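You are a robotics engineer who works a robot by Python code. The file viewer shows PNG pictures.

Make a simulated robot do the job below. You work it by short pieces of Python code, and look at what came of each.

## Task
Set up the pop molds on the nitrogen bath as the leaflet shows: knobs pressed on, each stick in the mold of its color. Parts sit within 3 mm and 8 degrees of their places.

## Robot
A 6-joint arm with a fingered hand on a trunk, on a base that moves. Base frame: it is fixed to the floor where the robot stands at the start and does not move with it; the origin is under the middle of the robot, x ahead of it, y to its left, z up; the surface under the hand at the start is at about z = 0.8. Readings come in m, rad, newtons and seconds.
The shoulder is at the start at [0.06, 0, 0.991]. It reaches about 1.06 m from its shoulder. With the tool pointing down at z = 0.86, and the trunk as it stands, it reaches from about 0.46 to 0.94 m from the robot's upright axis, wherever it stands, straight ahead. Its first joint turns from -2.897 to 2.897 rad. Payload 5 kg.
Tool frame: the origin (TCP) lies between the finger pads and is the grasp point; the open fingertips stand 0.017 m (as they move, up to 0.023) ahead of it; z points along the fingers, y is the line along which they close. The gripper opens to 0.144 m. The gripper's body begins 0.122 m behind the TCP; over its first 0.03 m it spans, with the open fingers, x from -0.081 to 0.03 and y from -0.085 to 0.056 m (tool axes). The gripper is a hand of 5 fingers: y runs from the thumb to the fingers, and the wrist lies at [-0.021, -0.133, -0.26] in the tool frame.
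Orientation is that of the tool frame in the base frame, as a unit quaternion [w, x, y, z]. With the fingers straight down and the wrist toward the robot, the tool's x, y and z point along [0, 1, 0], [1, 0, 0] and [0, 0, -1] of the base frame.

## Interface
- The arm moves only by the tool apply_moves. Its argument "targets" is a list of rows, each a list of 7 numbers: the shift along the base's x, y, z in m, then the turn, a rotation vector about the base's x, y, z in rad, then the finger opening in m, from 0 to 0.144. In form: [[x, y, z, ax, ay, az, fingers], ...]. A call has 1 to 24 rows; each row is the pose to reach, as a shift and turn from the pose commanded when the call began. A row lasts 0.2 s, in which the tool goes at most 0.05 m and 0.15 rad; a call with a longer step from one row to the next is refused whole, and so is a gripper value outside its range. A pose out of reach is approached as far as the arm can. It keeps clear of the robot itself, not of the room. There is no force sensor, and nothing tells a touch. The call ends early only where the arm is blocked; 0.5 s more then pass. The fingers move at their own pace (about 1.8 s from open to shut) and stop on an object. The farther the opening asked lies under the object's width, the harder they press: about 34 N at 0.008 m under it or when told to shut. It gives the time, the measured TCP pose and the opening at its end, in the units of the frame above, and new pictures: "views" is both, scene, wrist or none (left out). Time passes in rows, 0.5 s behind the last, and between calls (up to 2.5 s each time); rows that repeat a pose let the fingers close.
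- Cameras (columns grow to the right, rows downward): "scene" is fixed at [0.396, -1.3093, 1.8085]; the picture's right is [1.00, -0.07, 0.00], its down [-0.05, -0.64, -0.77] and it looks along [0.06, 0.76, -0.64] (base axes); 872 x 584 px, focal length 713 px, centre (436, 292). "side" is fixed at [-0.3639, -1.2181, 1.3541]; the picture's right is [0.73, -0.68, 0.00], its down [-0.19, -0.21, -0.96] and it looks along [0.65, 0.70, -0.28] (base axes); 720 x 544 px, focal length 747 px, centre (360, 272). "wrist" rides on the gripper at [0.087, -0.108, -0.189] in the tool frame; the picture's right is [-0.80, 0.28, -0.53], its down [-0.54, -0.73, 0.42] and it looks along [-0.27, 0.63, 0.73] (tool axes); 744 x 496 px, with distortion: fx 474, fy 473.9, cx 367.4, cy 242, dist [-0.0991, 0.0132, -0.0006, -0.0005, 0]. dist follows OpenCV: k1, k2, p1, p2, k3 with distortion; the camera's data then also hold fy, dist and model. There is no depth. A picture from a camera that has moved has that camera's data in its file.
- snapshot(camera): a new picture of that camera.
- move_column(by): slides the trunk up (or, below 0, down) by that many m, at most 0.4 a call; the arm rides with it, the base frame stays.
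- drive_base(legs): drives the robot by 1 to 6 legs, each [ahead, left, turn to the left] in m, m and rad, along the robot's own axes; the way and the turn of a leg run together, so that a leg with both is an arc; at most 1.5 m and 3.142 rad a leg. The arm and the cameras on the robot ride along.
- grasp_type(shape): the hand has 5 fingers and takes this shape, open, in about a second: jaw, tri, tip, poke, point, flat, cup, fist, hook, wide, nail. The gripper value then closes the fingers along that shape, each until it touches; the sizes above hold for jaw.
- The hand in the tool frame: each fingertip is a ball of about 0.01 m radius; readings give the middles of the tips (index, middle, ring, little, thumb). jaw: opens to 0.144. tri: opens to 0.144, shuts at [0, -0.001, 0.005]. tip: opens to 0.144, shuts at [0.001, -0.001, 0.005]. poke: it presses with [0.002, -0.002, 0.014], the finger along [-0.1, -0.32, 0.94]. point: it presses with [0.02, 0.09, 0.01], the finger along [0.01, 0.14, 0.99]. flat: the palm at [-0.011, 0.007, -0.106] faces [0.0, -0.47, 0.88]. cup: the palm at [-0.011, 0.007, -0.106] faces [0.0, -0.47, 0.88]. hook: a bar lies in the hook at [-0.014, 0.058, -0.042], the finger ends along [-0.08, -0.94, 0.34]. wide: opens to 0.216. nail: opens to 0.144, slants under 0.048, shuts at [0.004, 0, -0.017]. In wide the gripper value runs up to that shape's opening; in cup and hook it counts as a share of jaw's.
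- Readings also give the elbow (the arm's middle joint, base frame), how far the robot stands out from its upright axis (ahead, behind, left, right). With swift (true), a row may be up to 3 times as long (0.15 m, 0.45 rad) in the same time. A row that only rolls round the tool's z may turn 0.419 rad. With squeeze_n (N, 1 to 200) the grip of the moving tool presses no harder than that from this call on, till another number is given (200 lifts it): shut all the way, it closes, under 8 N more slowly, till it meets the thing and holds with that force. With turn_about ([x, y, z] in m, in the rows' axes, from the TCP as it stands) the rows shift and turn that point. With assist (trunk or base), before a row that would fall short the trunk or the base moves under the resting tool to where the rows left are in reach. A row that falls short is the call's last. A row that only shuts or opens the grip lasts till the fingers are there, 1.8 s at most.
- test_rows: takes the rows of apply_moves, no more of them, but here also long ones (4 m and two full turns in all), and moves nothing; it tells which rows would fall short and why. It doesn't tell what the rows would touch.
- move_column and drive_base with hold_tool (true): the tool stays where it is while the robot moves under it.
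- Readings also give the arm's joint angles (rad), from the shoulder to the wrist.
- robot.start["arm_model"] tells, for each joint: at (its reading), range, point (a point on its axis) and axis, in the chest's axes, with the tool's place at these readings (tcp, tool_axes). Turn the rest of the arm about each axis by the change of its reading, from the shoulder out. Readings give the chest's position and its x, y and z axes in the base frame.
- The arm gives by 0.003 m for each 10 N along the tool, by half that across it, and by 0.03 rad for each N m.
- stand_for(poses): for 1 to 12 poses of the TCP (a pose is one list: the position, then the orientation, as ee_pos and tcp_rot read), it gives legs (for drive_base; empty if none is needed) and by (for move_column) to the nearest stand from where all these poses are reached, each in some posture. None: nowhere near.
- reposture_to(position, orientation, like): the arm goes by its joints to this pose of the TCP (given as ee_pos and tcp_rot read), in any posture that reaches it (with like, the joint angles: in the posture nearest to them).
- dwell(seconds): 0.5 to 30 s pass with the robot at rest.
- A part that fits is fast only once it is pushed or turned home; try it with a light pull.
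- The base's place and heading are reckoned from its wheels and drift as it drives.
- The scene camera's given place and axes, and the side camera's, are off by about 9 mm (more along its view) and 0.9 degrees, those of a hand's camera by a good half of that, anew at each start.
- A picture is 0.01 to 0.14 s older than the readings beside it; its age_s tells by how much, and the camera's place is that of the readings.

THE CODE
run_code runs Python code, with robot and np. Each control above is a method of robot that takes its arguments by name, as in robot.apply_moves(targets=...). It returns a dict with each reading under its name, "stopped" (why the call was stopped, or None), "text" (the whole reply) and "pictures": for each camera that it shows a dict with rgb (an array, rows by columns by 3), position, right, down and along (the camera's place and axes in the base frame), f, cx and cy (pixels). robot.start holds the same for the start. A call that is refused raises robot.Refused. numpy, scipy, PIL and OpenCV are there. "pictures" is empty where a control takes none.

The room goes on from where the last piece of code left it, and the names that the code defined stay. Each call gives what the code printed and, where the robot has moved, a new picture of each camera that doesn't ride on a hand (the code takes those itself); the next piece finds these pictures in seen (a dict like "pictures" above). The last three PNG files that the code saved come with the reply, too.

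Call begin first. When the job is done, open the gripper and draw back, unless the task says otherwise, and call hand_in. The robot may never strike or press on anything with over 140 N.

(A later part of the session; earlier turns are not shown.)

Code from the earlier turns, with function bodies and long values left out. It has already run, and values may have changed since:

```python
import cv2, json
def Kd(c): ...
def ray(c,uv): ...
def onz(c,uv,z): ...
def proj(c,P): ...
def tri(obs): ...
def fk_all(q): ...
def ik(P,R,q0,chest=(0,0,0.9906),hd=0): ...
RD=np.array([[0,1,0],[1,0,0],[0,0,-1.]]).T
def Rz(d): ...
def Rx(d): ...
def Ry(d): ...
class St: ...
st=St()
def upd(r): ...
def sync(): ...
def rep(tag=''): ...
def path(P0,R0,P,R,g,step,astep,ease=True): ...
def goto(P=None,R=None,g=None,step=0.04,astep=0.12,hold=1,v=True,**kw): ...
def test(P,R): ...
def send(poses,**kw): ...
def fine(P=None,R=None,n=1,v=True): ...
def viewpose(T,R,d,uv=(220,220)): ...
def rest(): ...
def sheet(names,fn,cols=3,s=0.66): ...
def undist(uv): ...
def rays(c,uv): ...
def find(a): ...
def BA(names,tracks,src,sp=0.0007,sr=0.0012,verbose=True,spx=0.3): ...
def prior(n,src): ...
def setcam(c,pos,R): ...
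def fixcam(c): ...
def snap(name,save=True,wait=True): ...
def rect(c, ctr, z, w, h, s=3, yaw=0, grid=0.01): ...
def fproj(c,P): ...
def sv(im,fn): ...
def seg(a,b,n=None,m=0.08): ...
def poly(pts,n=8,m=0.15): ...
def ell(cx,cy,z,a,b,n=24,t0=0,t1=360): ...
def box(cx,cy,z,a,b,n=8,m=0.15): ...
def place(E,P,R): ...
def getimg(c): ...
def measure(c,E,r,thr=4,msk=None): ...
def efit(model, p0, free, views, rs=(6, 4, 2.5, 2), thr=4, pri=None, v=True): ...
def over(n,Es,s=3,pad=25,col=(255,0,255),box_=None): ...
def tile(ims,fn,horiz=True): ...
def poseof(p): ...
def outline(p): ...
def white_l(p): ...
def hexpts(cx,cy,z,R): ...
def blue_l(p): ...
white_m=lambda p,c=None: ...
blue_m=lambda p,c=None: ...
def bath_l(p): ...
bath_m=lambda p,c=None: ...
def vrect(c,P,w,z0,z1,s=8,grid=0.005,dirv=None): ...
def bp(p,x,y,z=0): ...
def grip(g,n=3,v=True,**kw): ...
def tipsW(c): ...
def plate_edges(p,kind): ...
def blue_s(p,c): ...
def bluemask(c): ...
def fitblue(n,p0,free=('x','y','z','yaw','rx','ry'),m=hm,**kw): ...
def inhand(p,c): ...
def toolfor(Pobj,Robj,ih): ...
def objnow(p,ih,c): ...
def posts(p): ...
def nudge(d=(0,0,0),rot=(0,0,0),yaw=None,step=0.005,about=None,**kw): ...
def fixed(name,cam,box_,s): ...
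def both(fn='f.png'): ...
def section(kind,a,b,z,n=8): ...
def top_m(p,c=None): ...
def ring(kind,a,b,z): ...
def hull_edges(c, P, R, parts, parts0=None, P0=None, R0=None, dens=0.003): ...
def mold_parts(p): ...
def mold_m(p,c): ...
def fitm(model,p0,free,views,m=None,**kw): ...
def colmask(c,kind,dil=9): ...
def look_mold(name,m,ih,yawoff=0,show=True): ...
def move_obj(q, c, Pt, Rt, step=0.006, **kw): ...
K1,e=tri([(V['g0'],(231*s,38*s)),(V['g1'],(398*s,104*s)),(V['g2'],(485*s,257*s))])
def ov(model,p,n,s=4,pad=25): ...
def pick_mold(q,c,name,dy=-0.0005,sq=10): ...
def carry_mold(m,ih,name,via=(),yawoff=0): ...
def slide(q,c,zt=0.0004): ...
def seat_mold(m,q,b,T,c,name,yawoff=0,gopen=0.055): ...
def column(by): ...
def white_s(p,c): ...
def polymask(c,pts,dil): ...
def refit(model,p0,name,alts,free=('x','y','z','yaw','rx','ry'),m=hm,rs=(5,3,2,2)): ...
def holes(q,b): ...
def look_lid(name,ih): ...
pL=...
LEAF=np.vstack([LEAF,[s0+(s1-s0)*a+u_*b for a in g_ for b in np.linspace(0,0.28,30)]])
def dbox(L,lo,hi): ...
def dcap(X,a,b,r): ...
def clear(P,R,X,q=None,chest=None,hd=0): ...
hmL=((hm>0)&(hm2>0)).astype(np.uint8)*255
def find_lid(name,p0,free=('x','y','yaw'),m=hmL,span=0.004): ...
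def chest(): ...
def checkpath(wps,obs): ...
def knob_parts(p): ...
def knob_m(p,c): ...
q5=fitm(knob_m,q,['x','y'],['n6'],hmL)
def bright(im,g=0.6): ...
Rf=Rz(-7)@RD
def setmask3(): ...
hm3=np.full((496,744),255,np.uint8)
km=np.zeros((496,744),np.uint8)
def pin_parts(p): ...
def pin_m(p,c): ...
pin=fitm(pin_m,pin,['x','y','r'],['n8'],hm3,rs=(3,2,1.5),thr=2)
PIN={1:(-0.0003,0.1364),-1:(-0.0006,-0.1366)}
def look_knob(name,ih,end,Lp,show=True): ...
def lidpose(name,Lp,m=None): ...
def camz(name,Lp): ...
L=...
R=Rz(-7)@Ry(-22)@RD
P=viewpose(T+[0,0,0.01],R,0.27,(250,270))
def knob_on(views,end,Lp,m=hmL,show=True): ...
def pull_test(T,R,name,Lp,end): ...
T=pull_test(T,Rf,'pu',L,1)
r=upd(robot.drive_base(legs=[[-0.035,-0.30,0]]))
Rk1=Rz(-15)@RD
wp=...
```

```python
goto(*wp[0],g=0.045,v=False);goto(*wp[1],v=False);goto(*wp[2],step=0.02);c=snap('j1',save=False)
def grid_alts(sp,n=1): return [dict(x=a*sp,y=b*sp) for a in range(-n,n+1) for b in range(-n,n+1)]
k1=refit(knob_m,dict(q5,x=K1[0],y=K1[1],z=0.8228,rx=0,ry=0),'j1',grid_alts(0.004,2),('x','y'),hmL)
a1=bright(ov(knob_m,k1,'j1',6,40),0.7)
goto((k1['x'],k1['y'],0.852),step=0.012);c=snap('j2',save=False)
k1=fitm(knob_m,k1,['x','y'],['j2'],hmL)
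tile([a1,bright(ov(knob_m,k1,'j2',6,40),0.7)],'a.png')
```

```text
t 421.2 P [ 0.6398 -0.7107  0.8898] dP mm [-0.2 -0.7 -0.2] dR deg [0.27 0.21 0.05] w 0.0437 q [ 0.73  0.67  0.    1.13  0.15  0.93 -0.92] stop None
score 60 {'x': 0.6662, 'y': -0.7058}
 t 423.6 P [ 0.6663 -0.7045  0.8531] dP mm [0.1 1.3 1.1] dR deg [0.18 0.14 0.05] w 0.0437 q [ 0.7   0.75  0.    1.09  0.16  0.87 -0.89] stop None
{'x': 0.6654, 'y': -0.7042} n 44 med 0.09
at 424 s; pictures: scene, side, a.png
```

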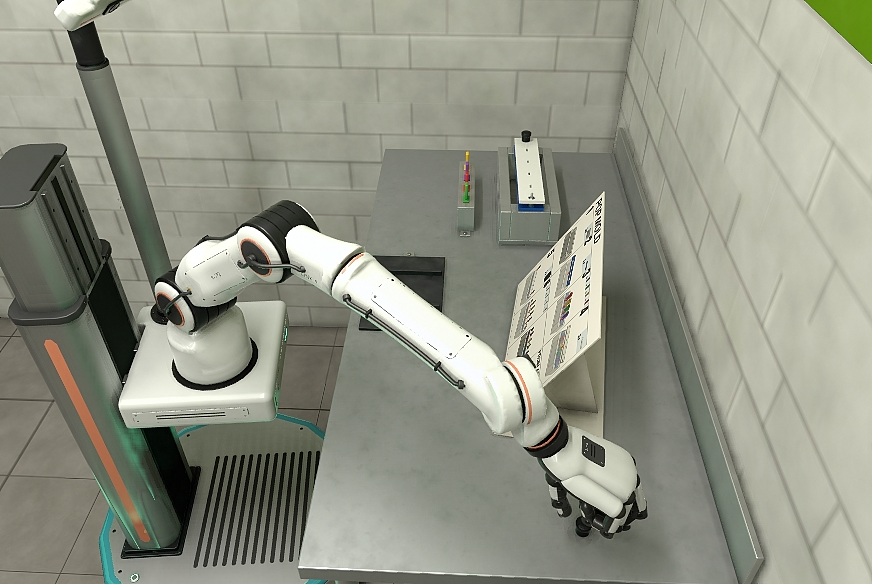

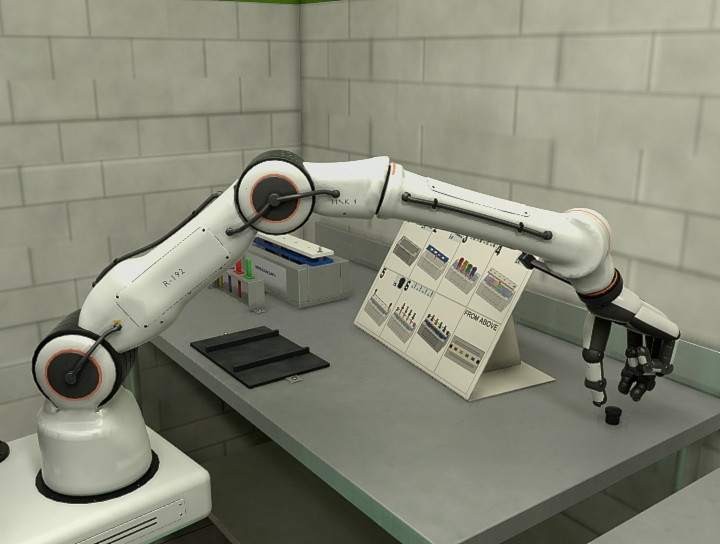

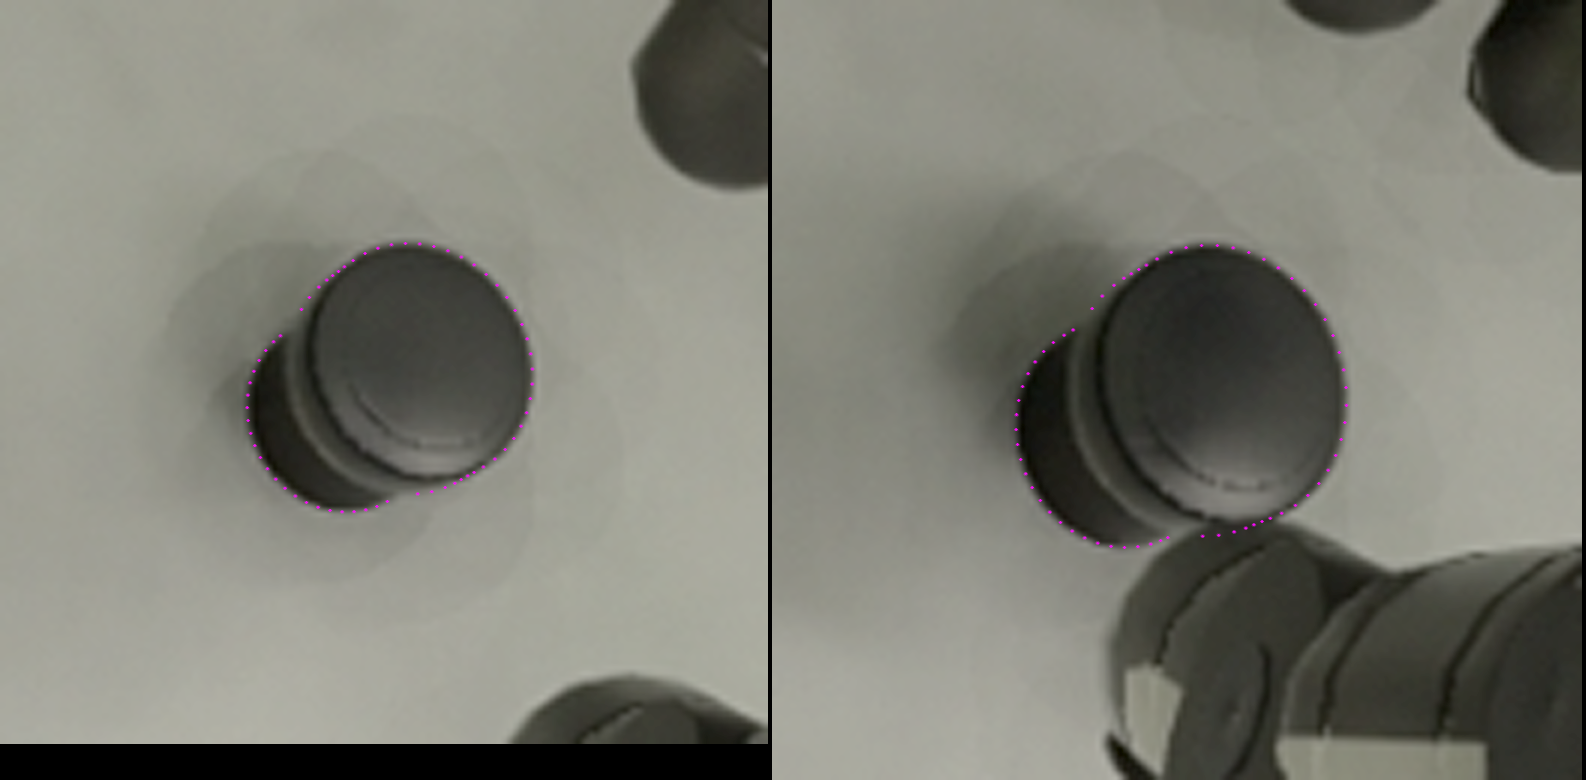

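```python
d=np.array([k1['x'],k1['y'],0.8232])+st.R@[0,-0.0005,0]-c['mP'];print(d)
goto(st.P+d,g=0.04,step=0.006);c=snap('j3',save=False)
k1=fitm(knob_m,k1,['x','y'],['j3'],hmL);e=inhand(k1,c)[0];print(e)
dd=e-[-0.0003,0.0004,0.0005]
if np.abs(dd).max()>0.0007:
    goto(st.P+st.R@(dd*0.8),v=False);c=snap('j4',save=False);k1=fitm(knob_m,k1,['x','y'],['j4'],hmL);print(inhand(k1,c)[0])
ih0=inhand(k1,c)
grip(0.0,n=4,squeeze_n=12)
goto(st.P+[0,0,0.015],step=0.005);c=snap('j5',save=False)
k=fitm(knob_m,objnow(k1,ih0,c),['x','y','rx','ry'],['j5'],km,rs=(3,2,1.5),thr=2);print(inhand(k,c))
sv(bright(ov(knob_m,k,'j5',7,40),0.7),'a.png');print(st.last['gripper_width'],st.last['fingertips'])
```

```text
[-0.0016  0.0002 -0.03  ]
 t 426.0 P [ 0.6637 -0.7062  0.8247] dP mm [-1.  -0.7  2.7] dR deg [0.18 0.14 0.05] w 0.0377 q [ 0.7   0.77  0.    1.13  0.22  0.8  -0.91] stop None
{'x': 0.666, 'y': -0.705} n 52 med 0.16
[0.0015 0.0013 0.0007]
{'x': 0.6668, 'y': -0.7048} n 50 med 0.14
[ 0.0003 -0.0002 -0.0004]
grip 0.0 -> 0.0193 [[0.0122, 0.0187, 0.0051], [-0.0128, 0.0186, 0.0045], [-0.0349, -0.009, -0.0903], [-0.0524, -0.0088, -0.0982], [0.0003, -0.0199, 0.0042]]
 t 431.4 P [ 0.6661 -0.7046  0.8371] dP mm [ 0.3 -0.3  0.3] dR deg [0.18 0.14 0.05] w 0.0193 q [ 0.7   0.76  0.    1.12  0.19  0.83 -0.9 ] stop None
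{'x': 0.668, 'y': -0.7056, 'rx': 1.5172, 'ry': 2.1089} n 22 med 0.07
(array([-0.0001,  0.0019, -0.0004]), array([[ 0.258 ,  0.9661, -0.0129],
       [ 0.9655, -0.2573,  0.0394],
       [ 0.0347, -0.0227, -0.9991]]))
0.0193 [[0.0122, 0.0187, 0.0051], [-0.0128, 0.0186, 0.0045], [-0.036, -0.0064, -0.0932], [-0.0519, -0.0078, -0.1002], [0.0003, -0.0199, 0.0042]]
at 432 s; pictures: scene, side, a.png
```

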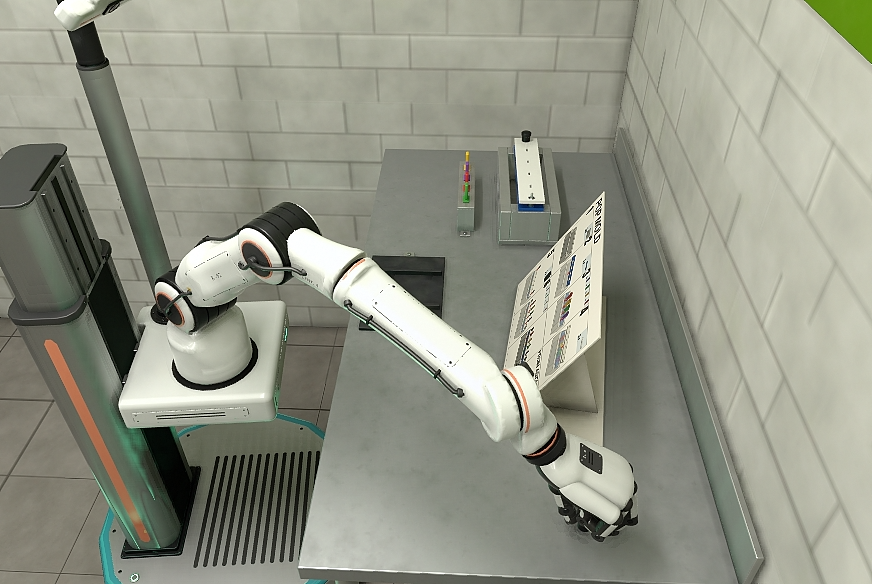

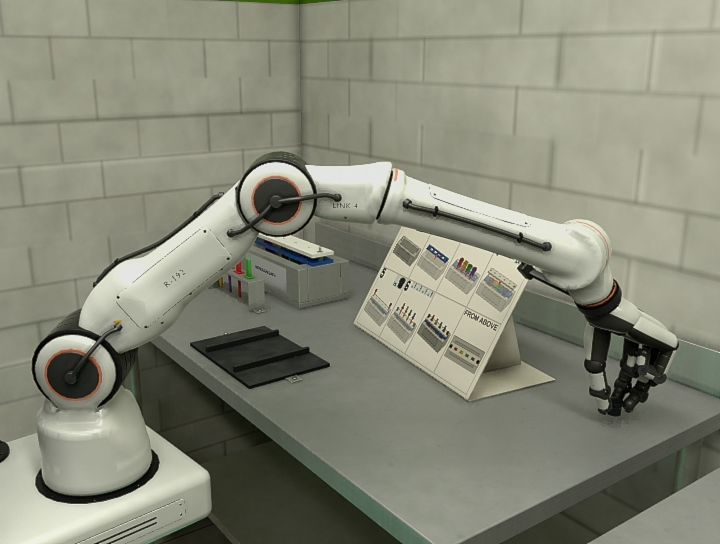

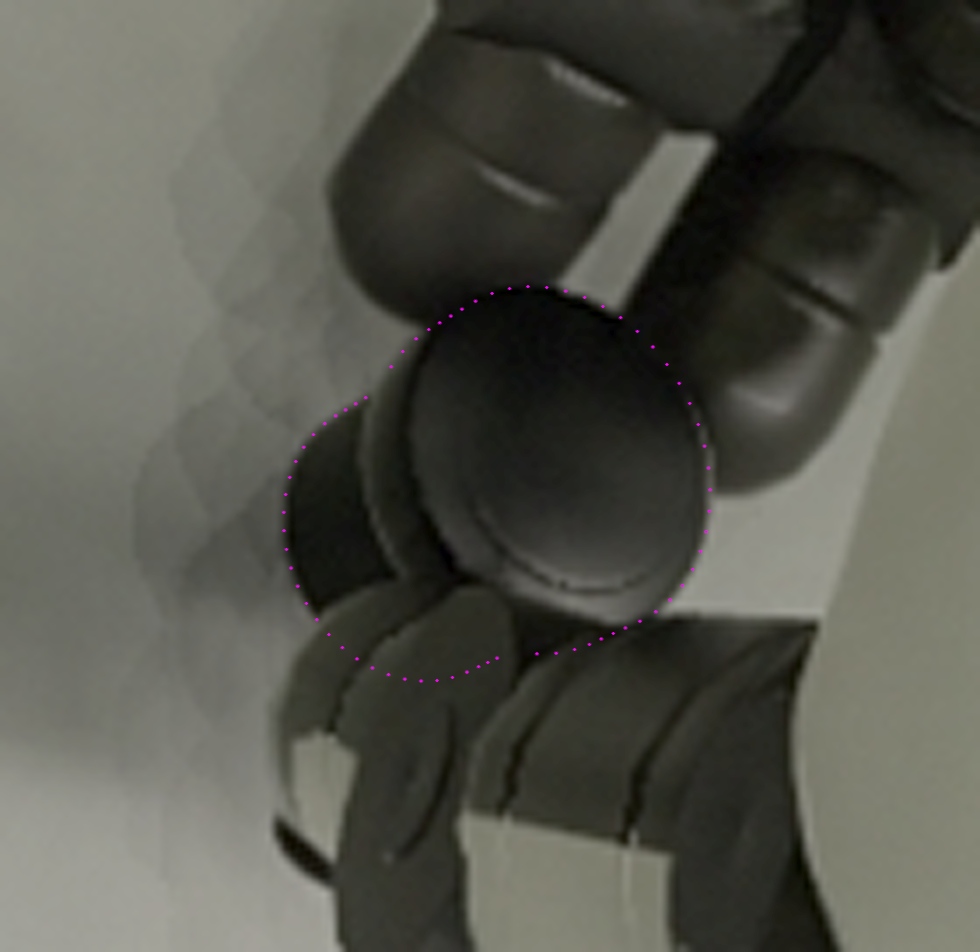

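```python
ihk=inhand(slide(k,c,-0.0008),c)
pN=bp(pL,*PIN[-1]);Rn=Rz(-7)@RD
wp2=[wp[2],wp[1],wp[0],((0.52,-0.15,1.02),Rn),((0.62,0.06,1.01),Rn),((pN[0],pN[1],1.0),Rn),((pN[0],pN[1],0.982),Rn)]
checkpath(wp2,[LEAF])
for w in wp2[:-1]: goto(*w,step=0.03,v=False)
goto(*wp2[-1],step=0.008);c=snap('j6',save=False)
L=find_lid('j6',pL,('x','y','yaw'),hm3,0.004)
L=fitm(white_s,L,['x','y','z','yaw'],['j6'],hm3,rs=(3,2,2))
sv(over('j6',white_s(L,c),2,box_=(0,0,744,496)),'b.png')
k,L,T,d,c=look_knob('j7',ihk,-1,L)
pp=fitm(pin_m,dict(pin,x=T[0],y=T[1],z=L['z'],r=0.003),['x','y'],['j7'],hm3,rs=(2,1.5),thr=2);print((poseof(pp)[0]-T)*1000)
```

```text
[ 0.64 -0.71  0.89] ik 0.0 clear [0.078] [ 0.73  0.67  0.    1.14  0.16  0.92 -0.92]
[ 0.56 -0.7   0.95] ik 0.0 clear [0.121] [ 0.81  0.44  0.    1.35  0.18  0.98 -1.02]
[ 0.46 -0.5   1.  ] ik 0.0 clear [0.079] [ 0.62 -0.19  0.    1.98  0.01  0.87 -0.63]
[ 0.52 -0.15  1.02] ik 0.0 clear [0.111] [-0.27 -0.2   0.    1.93 -0.57  0.96  0.28]
[0.62 0.06 1.01] ik 0.0 clear [0.128] [-0.59  0.32  0.    1.37 -0.8   1.17  0.56]
[0.7097 0.0732 1.    ] ik 0.0 clear [0.123] [-0.53  0.6   0.    0.98 -0.77  1.25  0.41]
[0.7097 0.0732 0.982 ] ik 0.0 clear [0.118] [-0.53  0.6   0.    1.03 -0.77  1.2   0.45]
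 t 448.7 P [0.7094 0.0728 0.9822] dP mm [-0.3 -0.4  0.2] dR deg [-0.09 -0.08 -0.06] w 0.0187 q [-0.53  0.59  0.    1.04 -0.77  1.2   0.46] stop None
score 94 {'x': 0.7275, 'y': 0.2051, 'yaw': -6.9174}
{'x': 0.7277, 'y': 0.205, 'z': 0.9225, 'yaw': -6.9453} n 113 med 0.13
lid [ 0.7276  0.205   0.9226 -6.9324] foot-pin mm [-0.3  3.7 38.1] tilt 1.0 0.6 inhand [ 0.0002  0.0013 -0.0008] w 0.0187
{'x': 0.7102, 'y': 0.07} n 13 med 0.27
[-0.3378  0.528   0.1811]
at 450 s; pictures: scene, side, b.png, a.png
```

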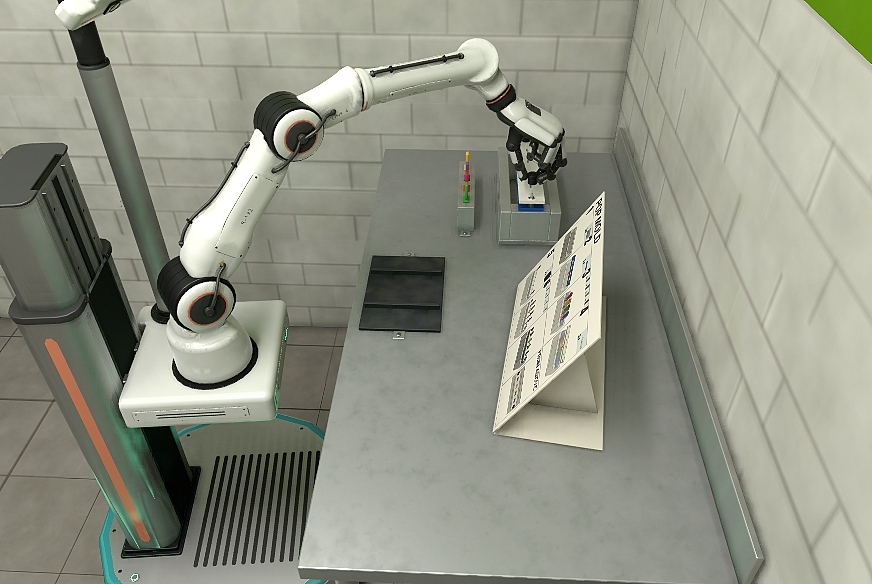

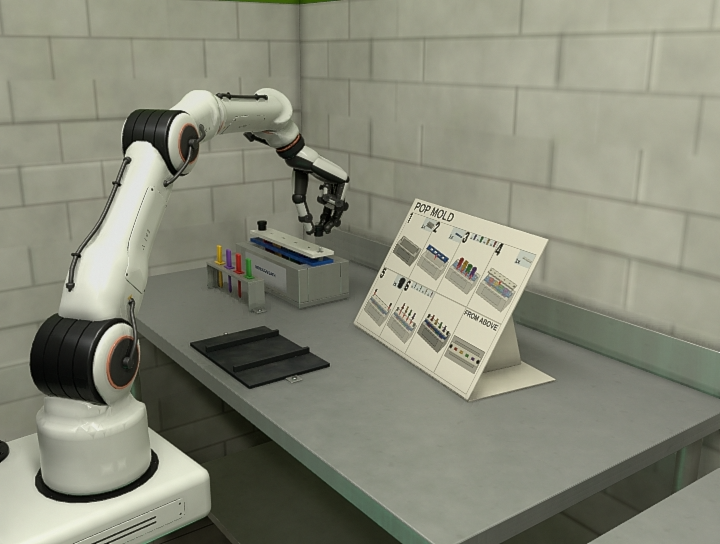

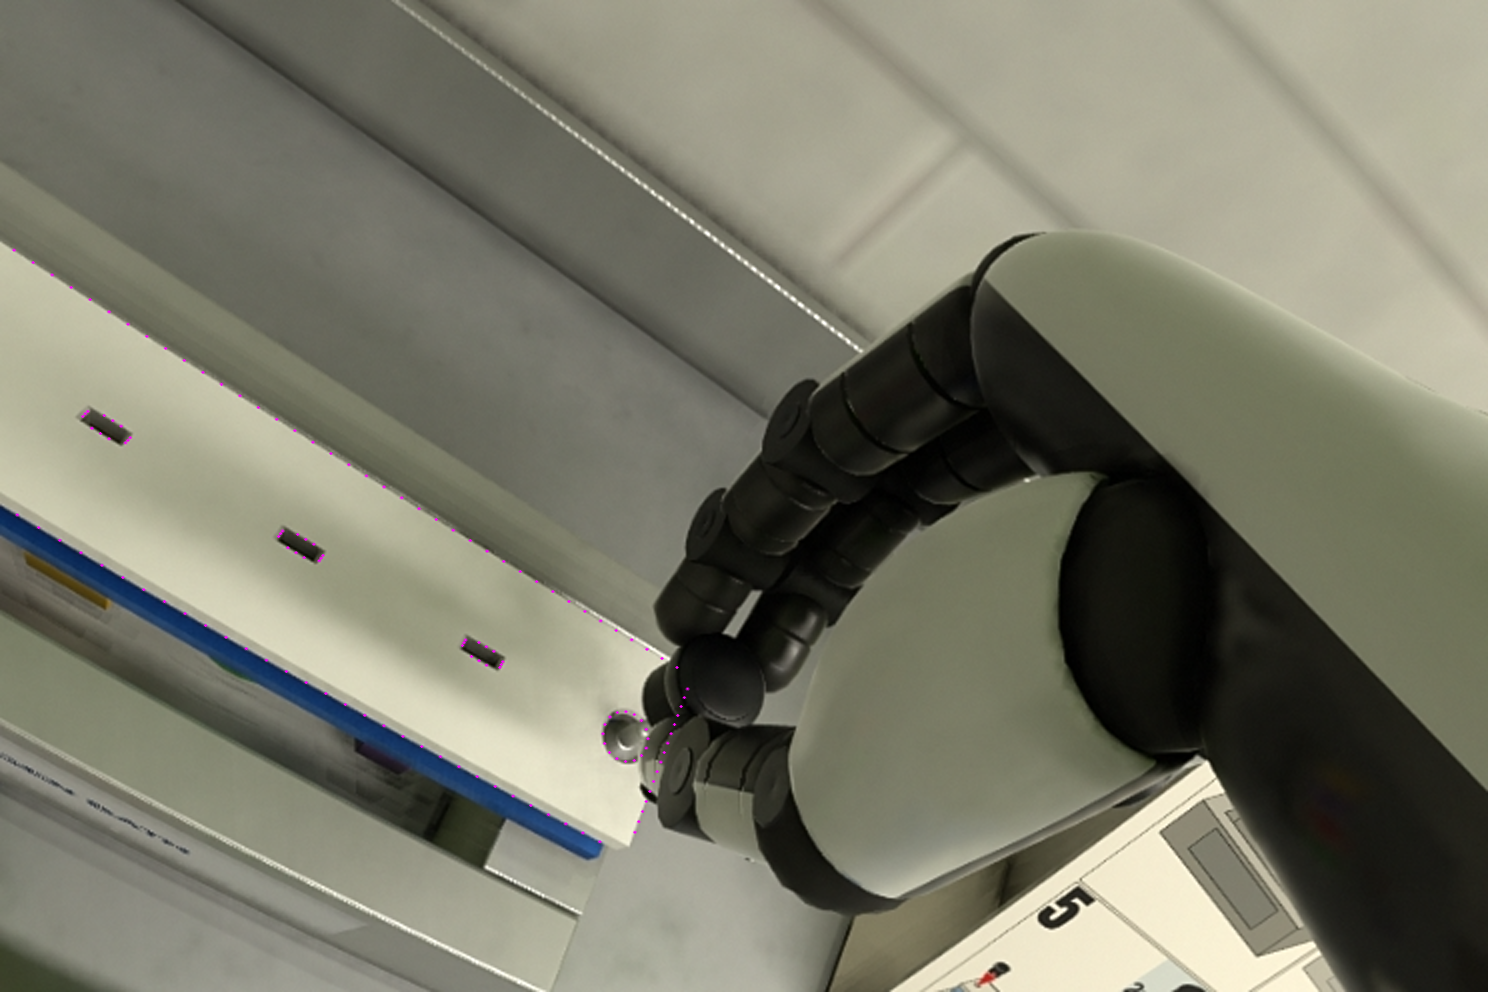

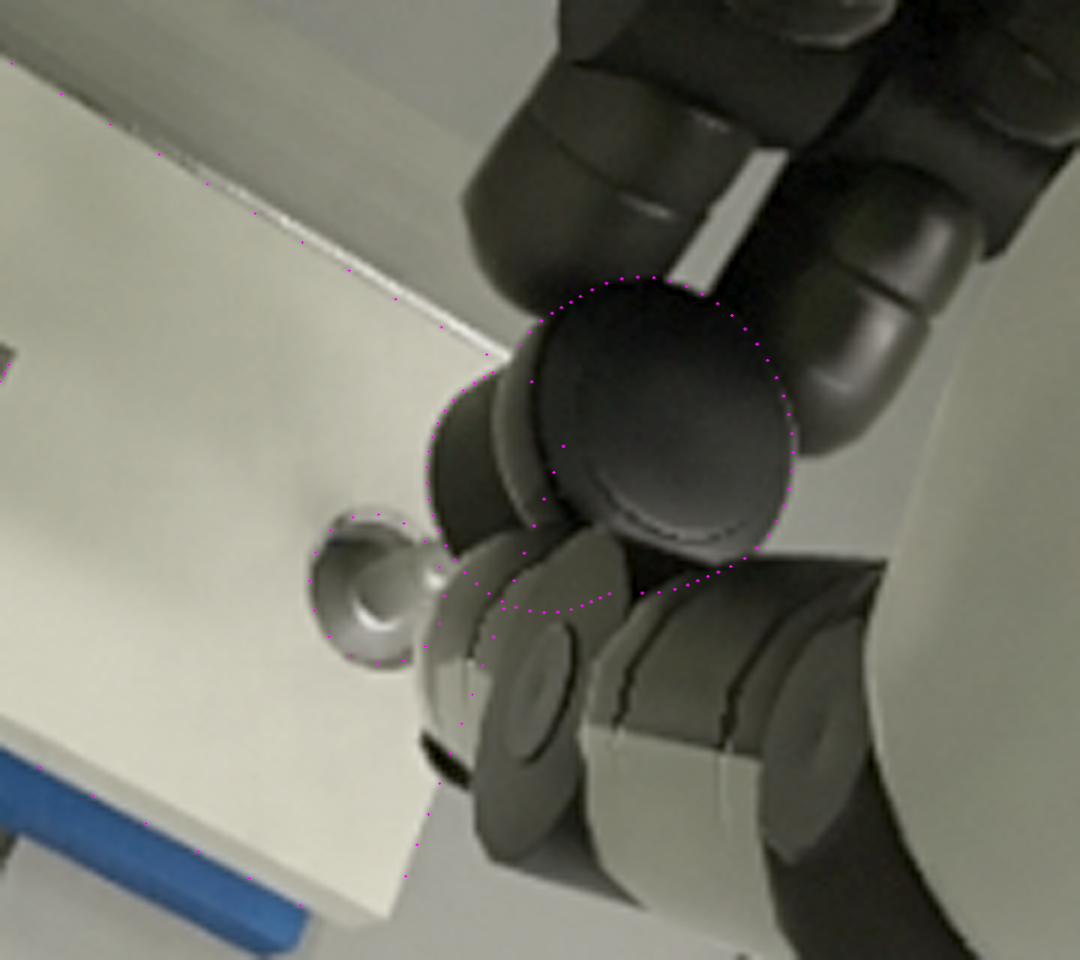

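```python
PIN[-1]=(-0.0007,-0.1364)
nudge((0.0002,-0.0035,-0.018),yaw=0,step=0.004)
k,L,T,d,c=look_knob('j8',ihk,-1,L,show=False)
nudge((-d[0]*0.8,-d[1]*0.8,0.0145-d[2]),yaw=0,step=0.003)
k,L,T,d,c=look_knob('j9',ihk,-1,L)
def near_views(): tile([fixed('sc','scene',(502,160,562,225),11),fixed('sd','side',(288,208,353,273),11)],'f.png')
near_views()
```

```text
t 451.6 P [0.7086 0.069  0.9641] dP mm [-1.3 -0.7  0.1] dR deg [-0.09 -0.08 -0.06] w 0.0187 q [-0.52  0.58  0.    1.09 -0.76  1.14  0.49] stop None
lid [ 0.7271  0.2047  0.922  -6.9062] foot-pin mm [-0.1 -0.3 19.8] tilt 1.2 1.1 inhand [ 0.      0.0015 -0.0008] w 0.0187
 t 452.9 P [0.7085 0.0681 0.9587] dP mm [-1.5 -1.8  0. ] dR deg [-0.09 -0.08 -0.06] w 0.0189 q [-0.52  0.58  0.    1.1  -0.76  1.13  0.5 ] stop None
lid [ 0.7265  0.2048  0.9223 -6.8888] foot-pin mm [ 0.3 -0.8 14.3] tilt 1.6 1.6 inhand [ 0.      0.0015 -0.0008] w 0.0189
at 453 s; pictures: scene, side, a.png, f.png
```

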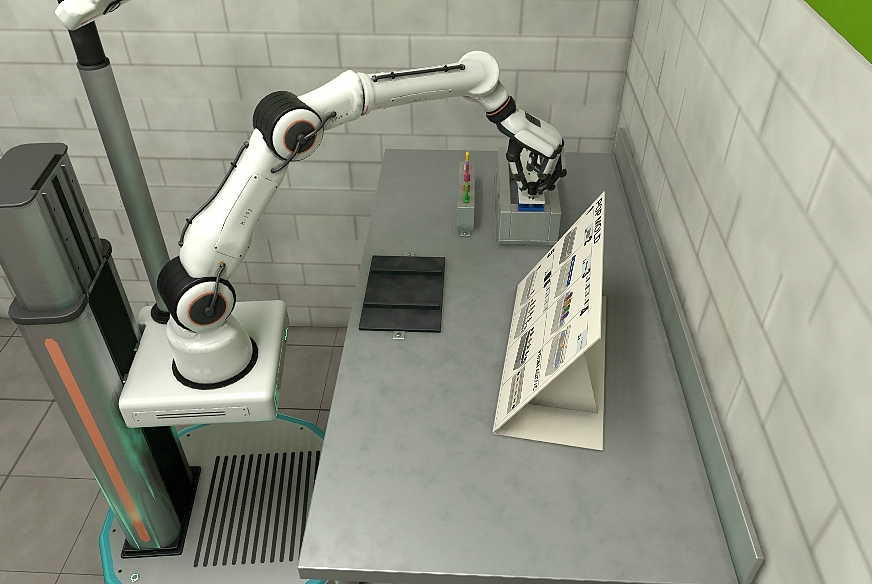

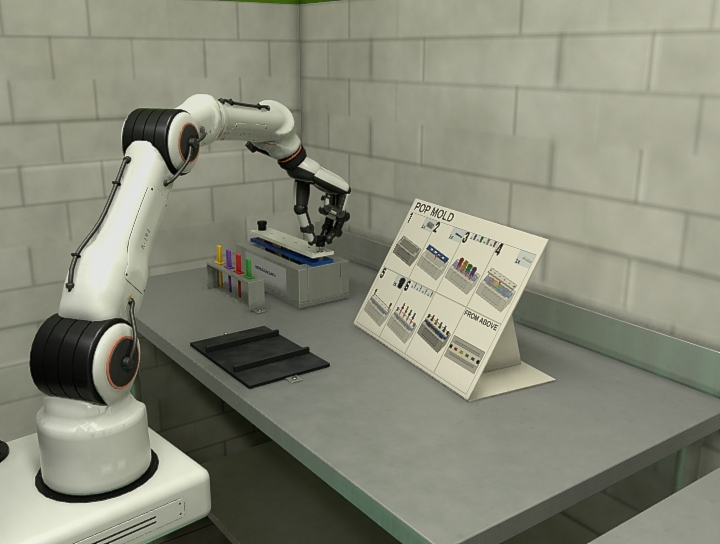

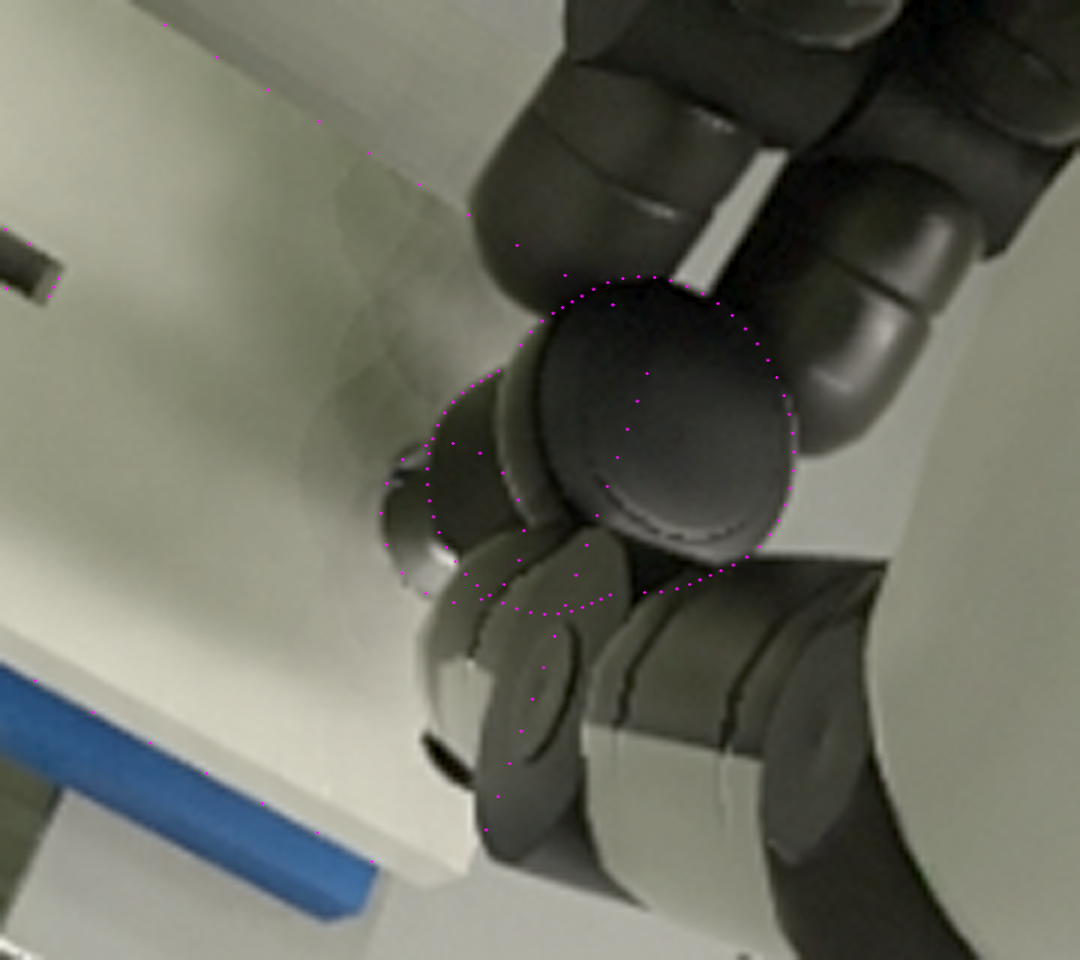

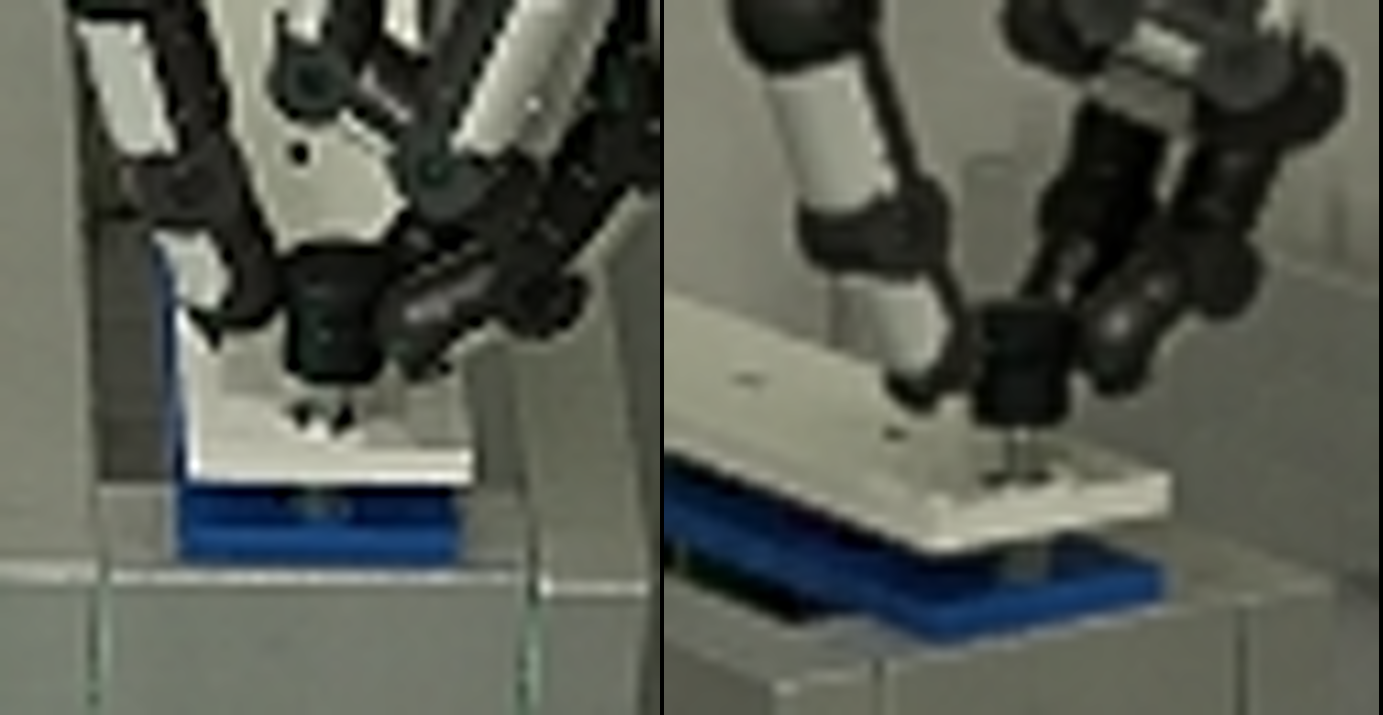

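```python
nudge((-0.0003,0.0008,0),yaw=0,v=False)
k,L,T,d,c=look_knob('j10',ihk,-1,L,show=False)
nudge((0,0,-0.0065),yaw=0,step=0.0015)
k,L,T,d,c=look_knob('j11',ihk,-1,L);near_views()
```

```text
lid [ 0.7272  0.2046  0.9229 -6.904 ] foot-pin mm [ 0.2  0.3 14.9] tilt 1.7 1.8 inhand [ 0.      0.0015 -0.0008] w 0.0189
 t 456.3 P [0.7102 0.0685 0.9536] dP mm [ 0.5 -2.2  1.4] dR deg [-0.16  0.01 -0.06] w 0.019 q [-0.52  0.59  0.    1.11 -0.76  1.12  0.51] stop None
lid [ 0.7271  0.2043  0.9228 -6.9101] foot-pin mm [-0.3 -0.2  8.5] tilt 0.6 5.3 inhand [ 0.      0.002  -0.0008] w 0.019
at 457 s; pictures: scene, side, a.png, f.png
```

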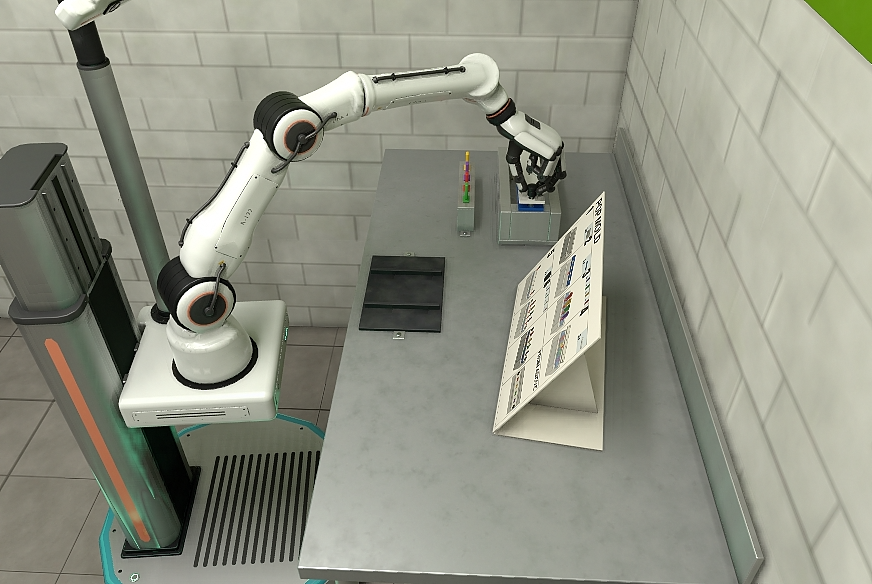

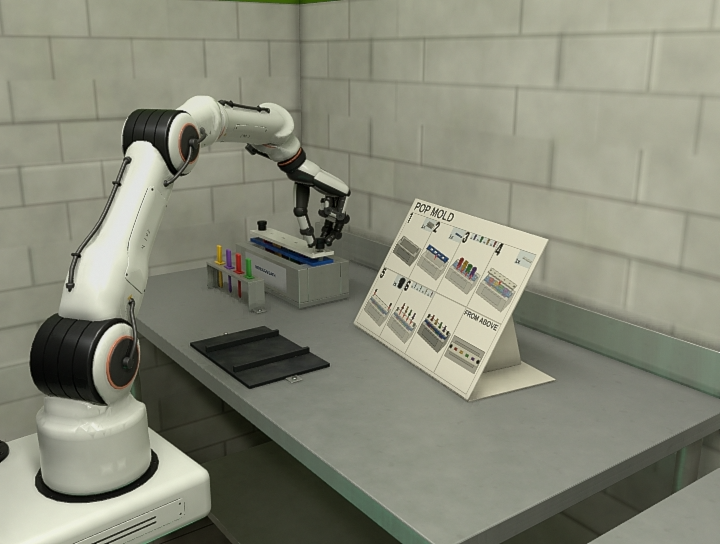

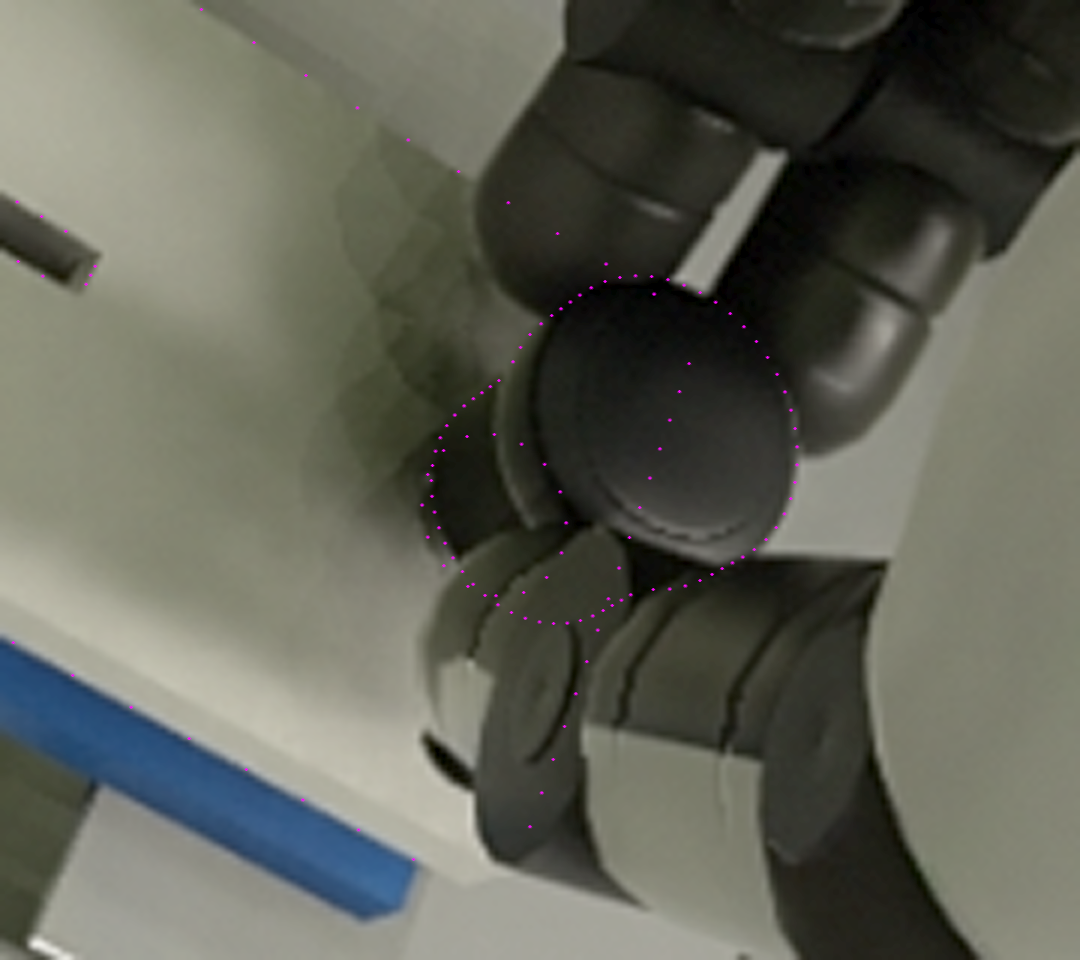

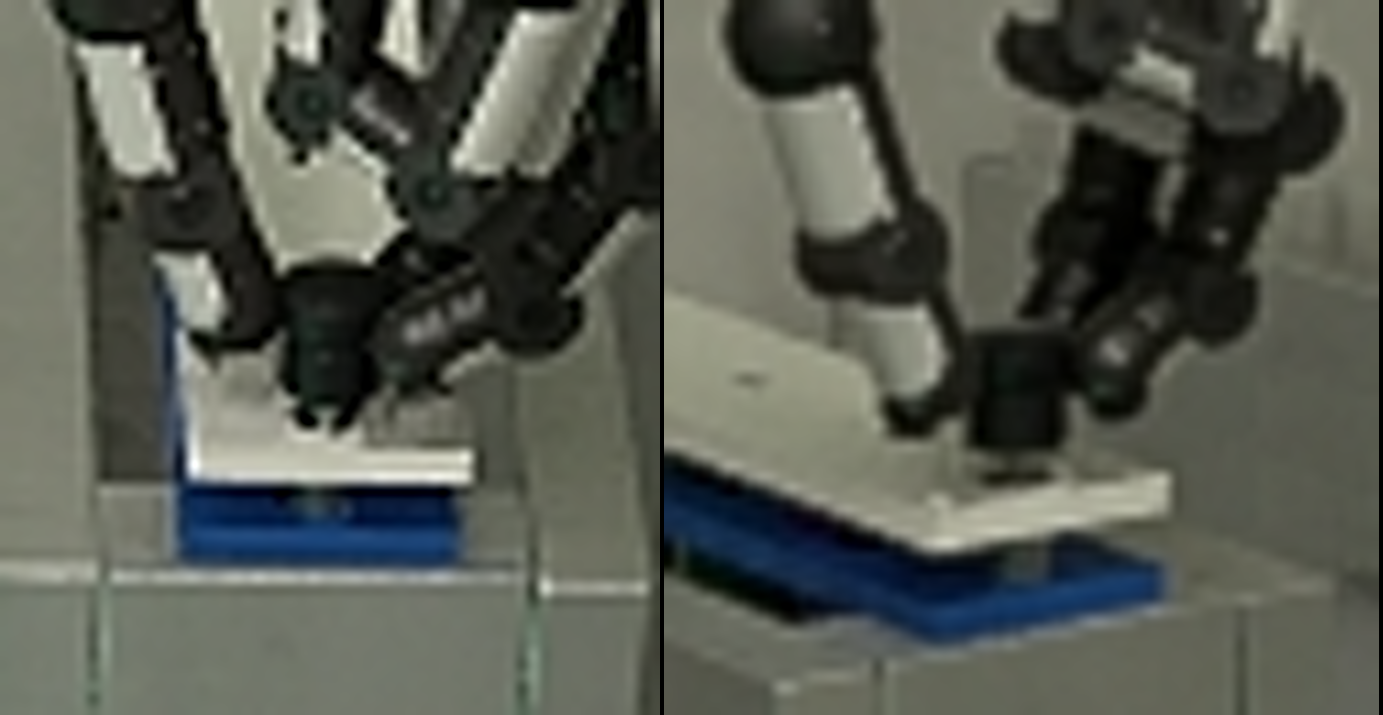

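```python
for dz in (0.004,0.0045,0.002,0.002,0.0025):
    nudge((0,0,-dz),yaw=0,step=0.0012)
    k,L,T,d,c=look_knob('j12',ihk,-1,L)
near_views()
```

```text
t 458.2 P [0.7103 0.0701 0.9474] dP mm [ 0.6 -0.6 -0.8] dR deg [-0.16  0.01 -0.06] w 0.019 q [-0.52  0.59  0.    1.12 -0.76  1.11  0.52] stop None
lid [ 0.7267  0.2049  0.922  -6.8911] foot-pin mm [ 0.7 -0.2  3.8] tilt 0.5 2.6 inhand [-0.0001  0.0015 -0.0008] w 0.019
 t 460.3 P [0.7101 0.0693 0.9453] dP mm [ 0.4 -1.4  1.6] dR deg [-0.09 -0.08 -0.06] w 0.0172 q [-0.52  0.59  0.    1.13 -0.76  1.1   0.53] stop None
lid [ 0.727   0.2041  0.9233 -6.8377] foot-pin mm [0.2 0.1 0.8] tilt 1.3 3.2 inhand [-0.0002  0.0016 -0.0008] w 0.0172
 t 461.4 P [0.7097 0.0689 0.9452] dP mm [ 0.  -1.8  3.5] dR deg [-0.02 -0.32 -0.13] w 0.0175 q [-0.52  0.59  0.    1.13 -0.76  1.09  0.54] stop None
lid [ 0.7273  0.2038  0.9226 -6.8803] foot-pin mm [0.1 0.  0.6] tilt 2.3 2.4 inhand [-0.0005  0.0016 -0.0008] w 0.0175
 t 462.6 P [0.7098 0.069  0.9449] dP mm [ 0.1 -1.7  5.2] dR deg [ 0.06 -0.41 -0.13] w 0.0175 q [-0.52  0.59  0.    1.13 -0.76  1.09  0.54] stop None
lid [ 0.7273  0.2038  0.9226 -6.8905] foot-pin mm [ 0.1 -0.1  0.4] tilt 2.7 2.9 inhand [-0.0008  0.0019 -0.0008] w 0.0175
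 t 464.2 P [0.709  0.0694 0.9442] dP mm [-0.7 -1.3  7. ] dR deg [ 0.06 -0.41 -0.13] w 0.0176 q [-0.52  0.58  0.    1.14 -0.76  1.08  0.54] stop None
lid [ 0.7264  0.2043  0.9228 -6.7742] foot-pin mm [0.  0.  0.2] tilt 3.9 3.8 inhand [-0.0008  0.0021 -0.0008] w 0.018
at 465 s; pictures: scene, side, a.png, f.png
```

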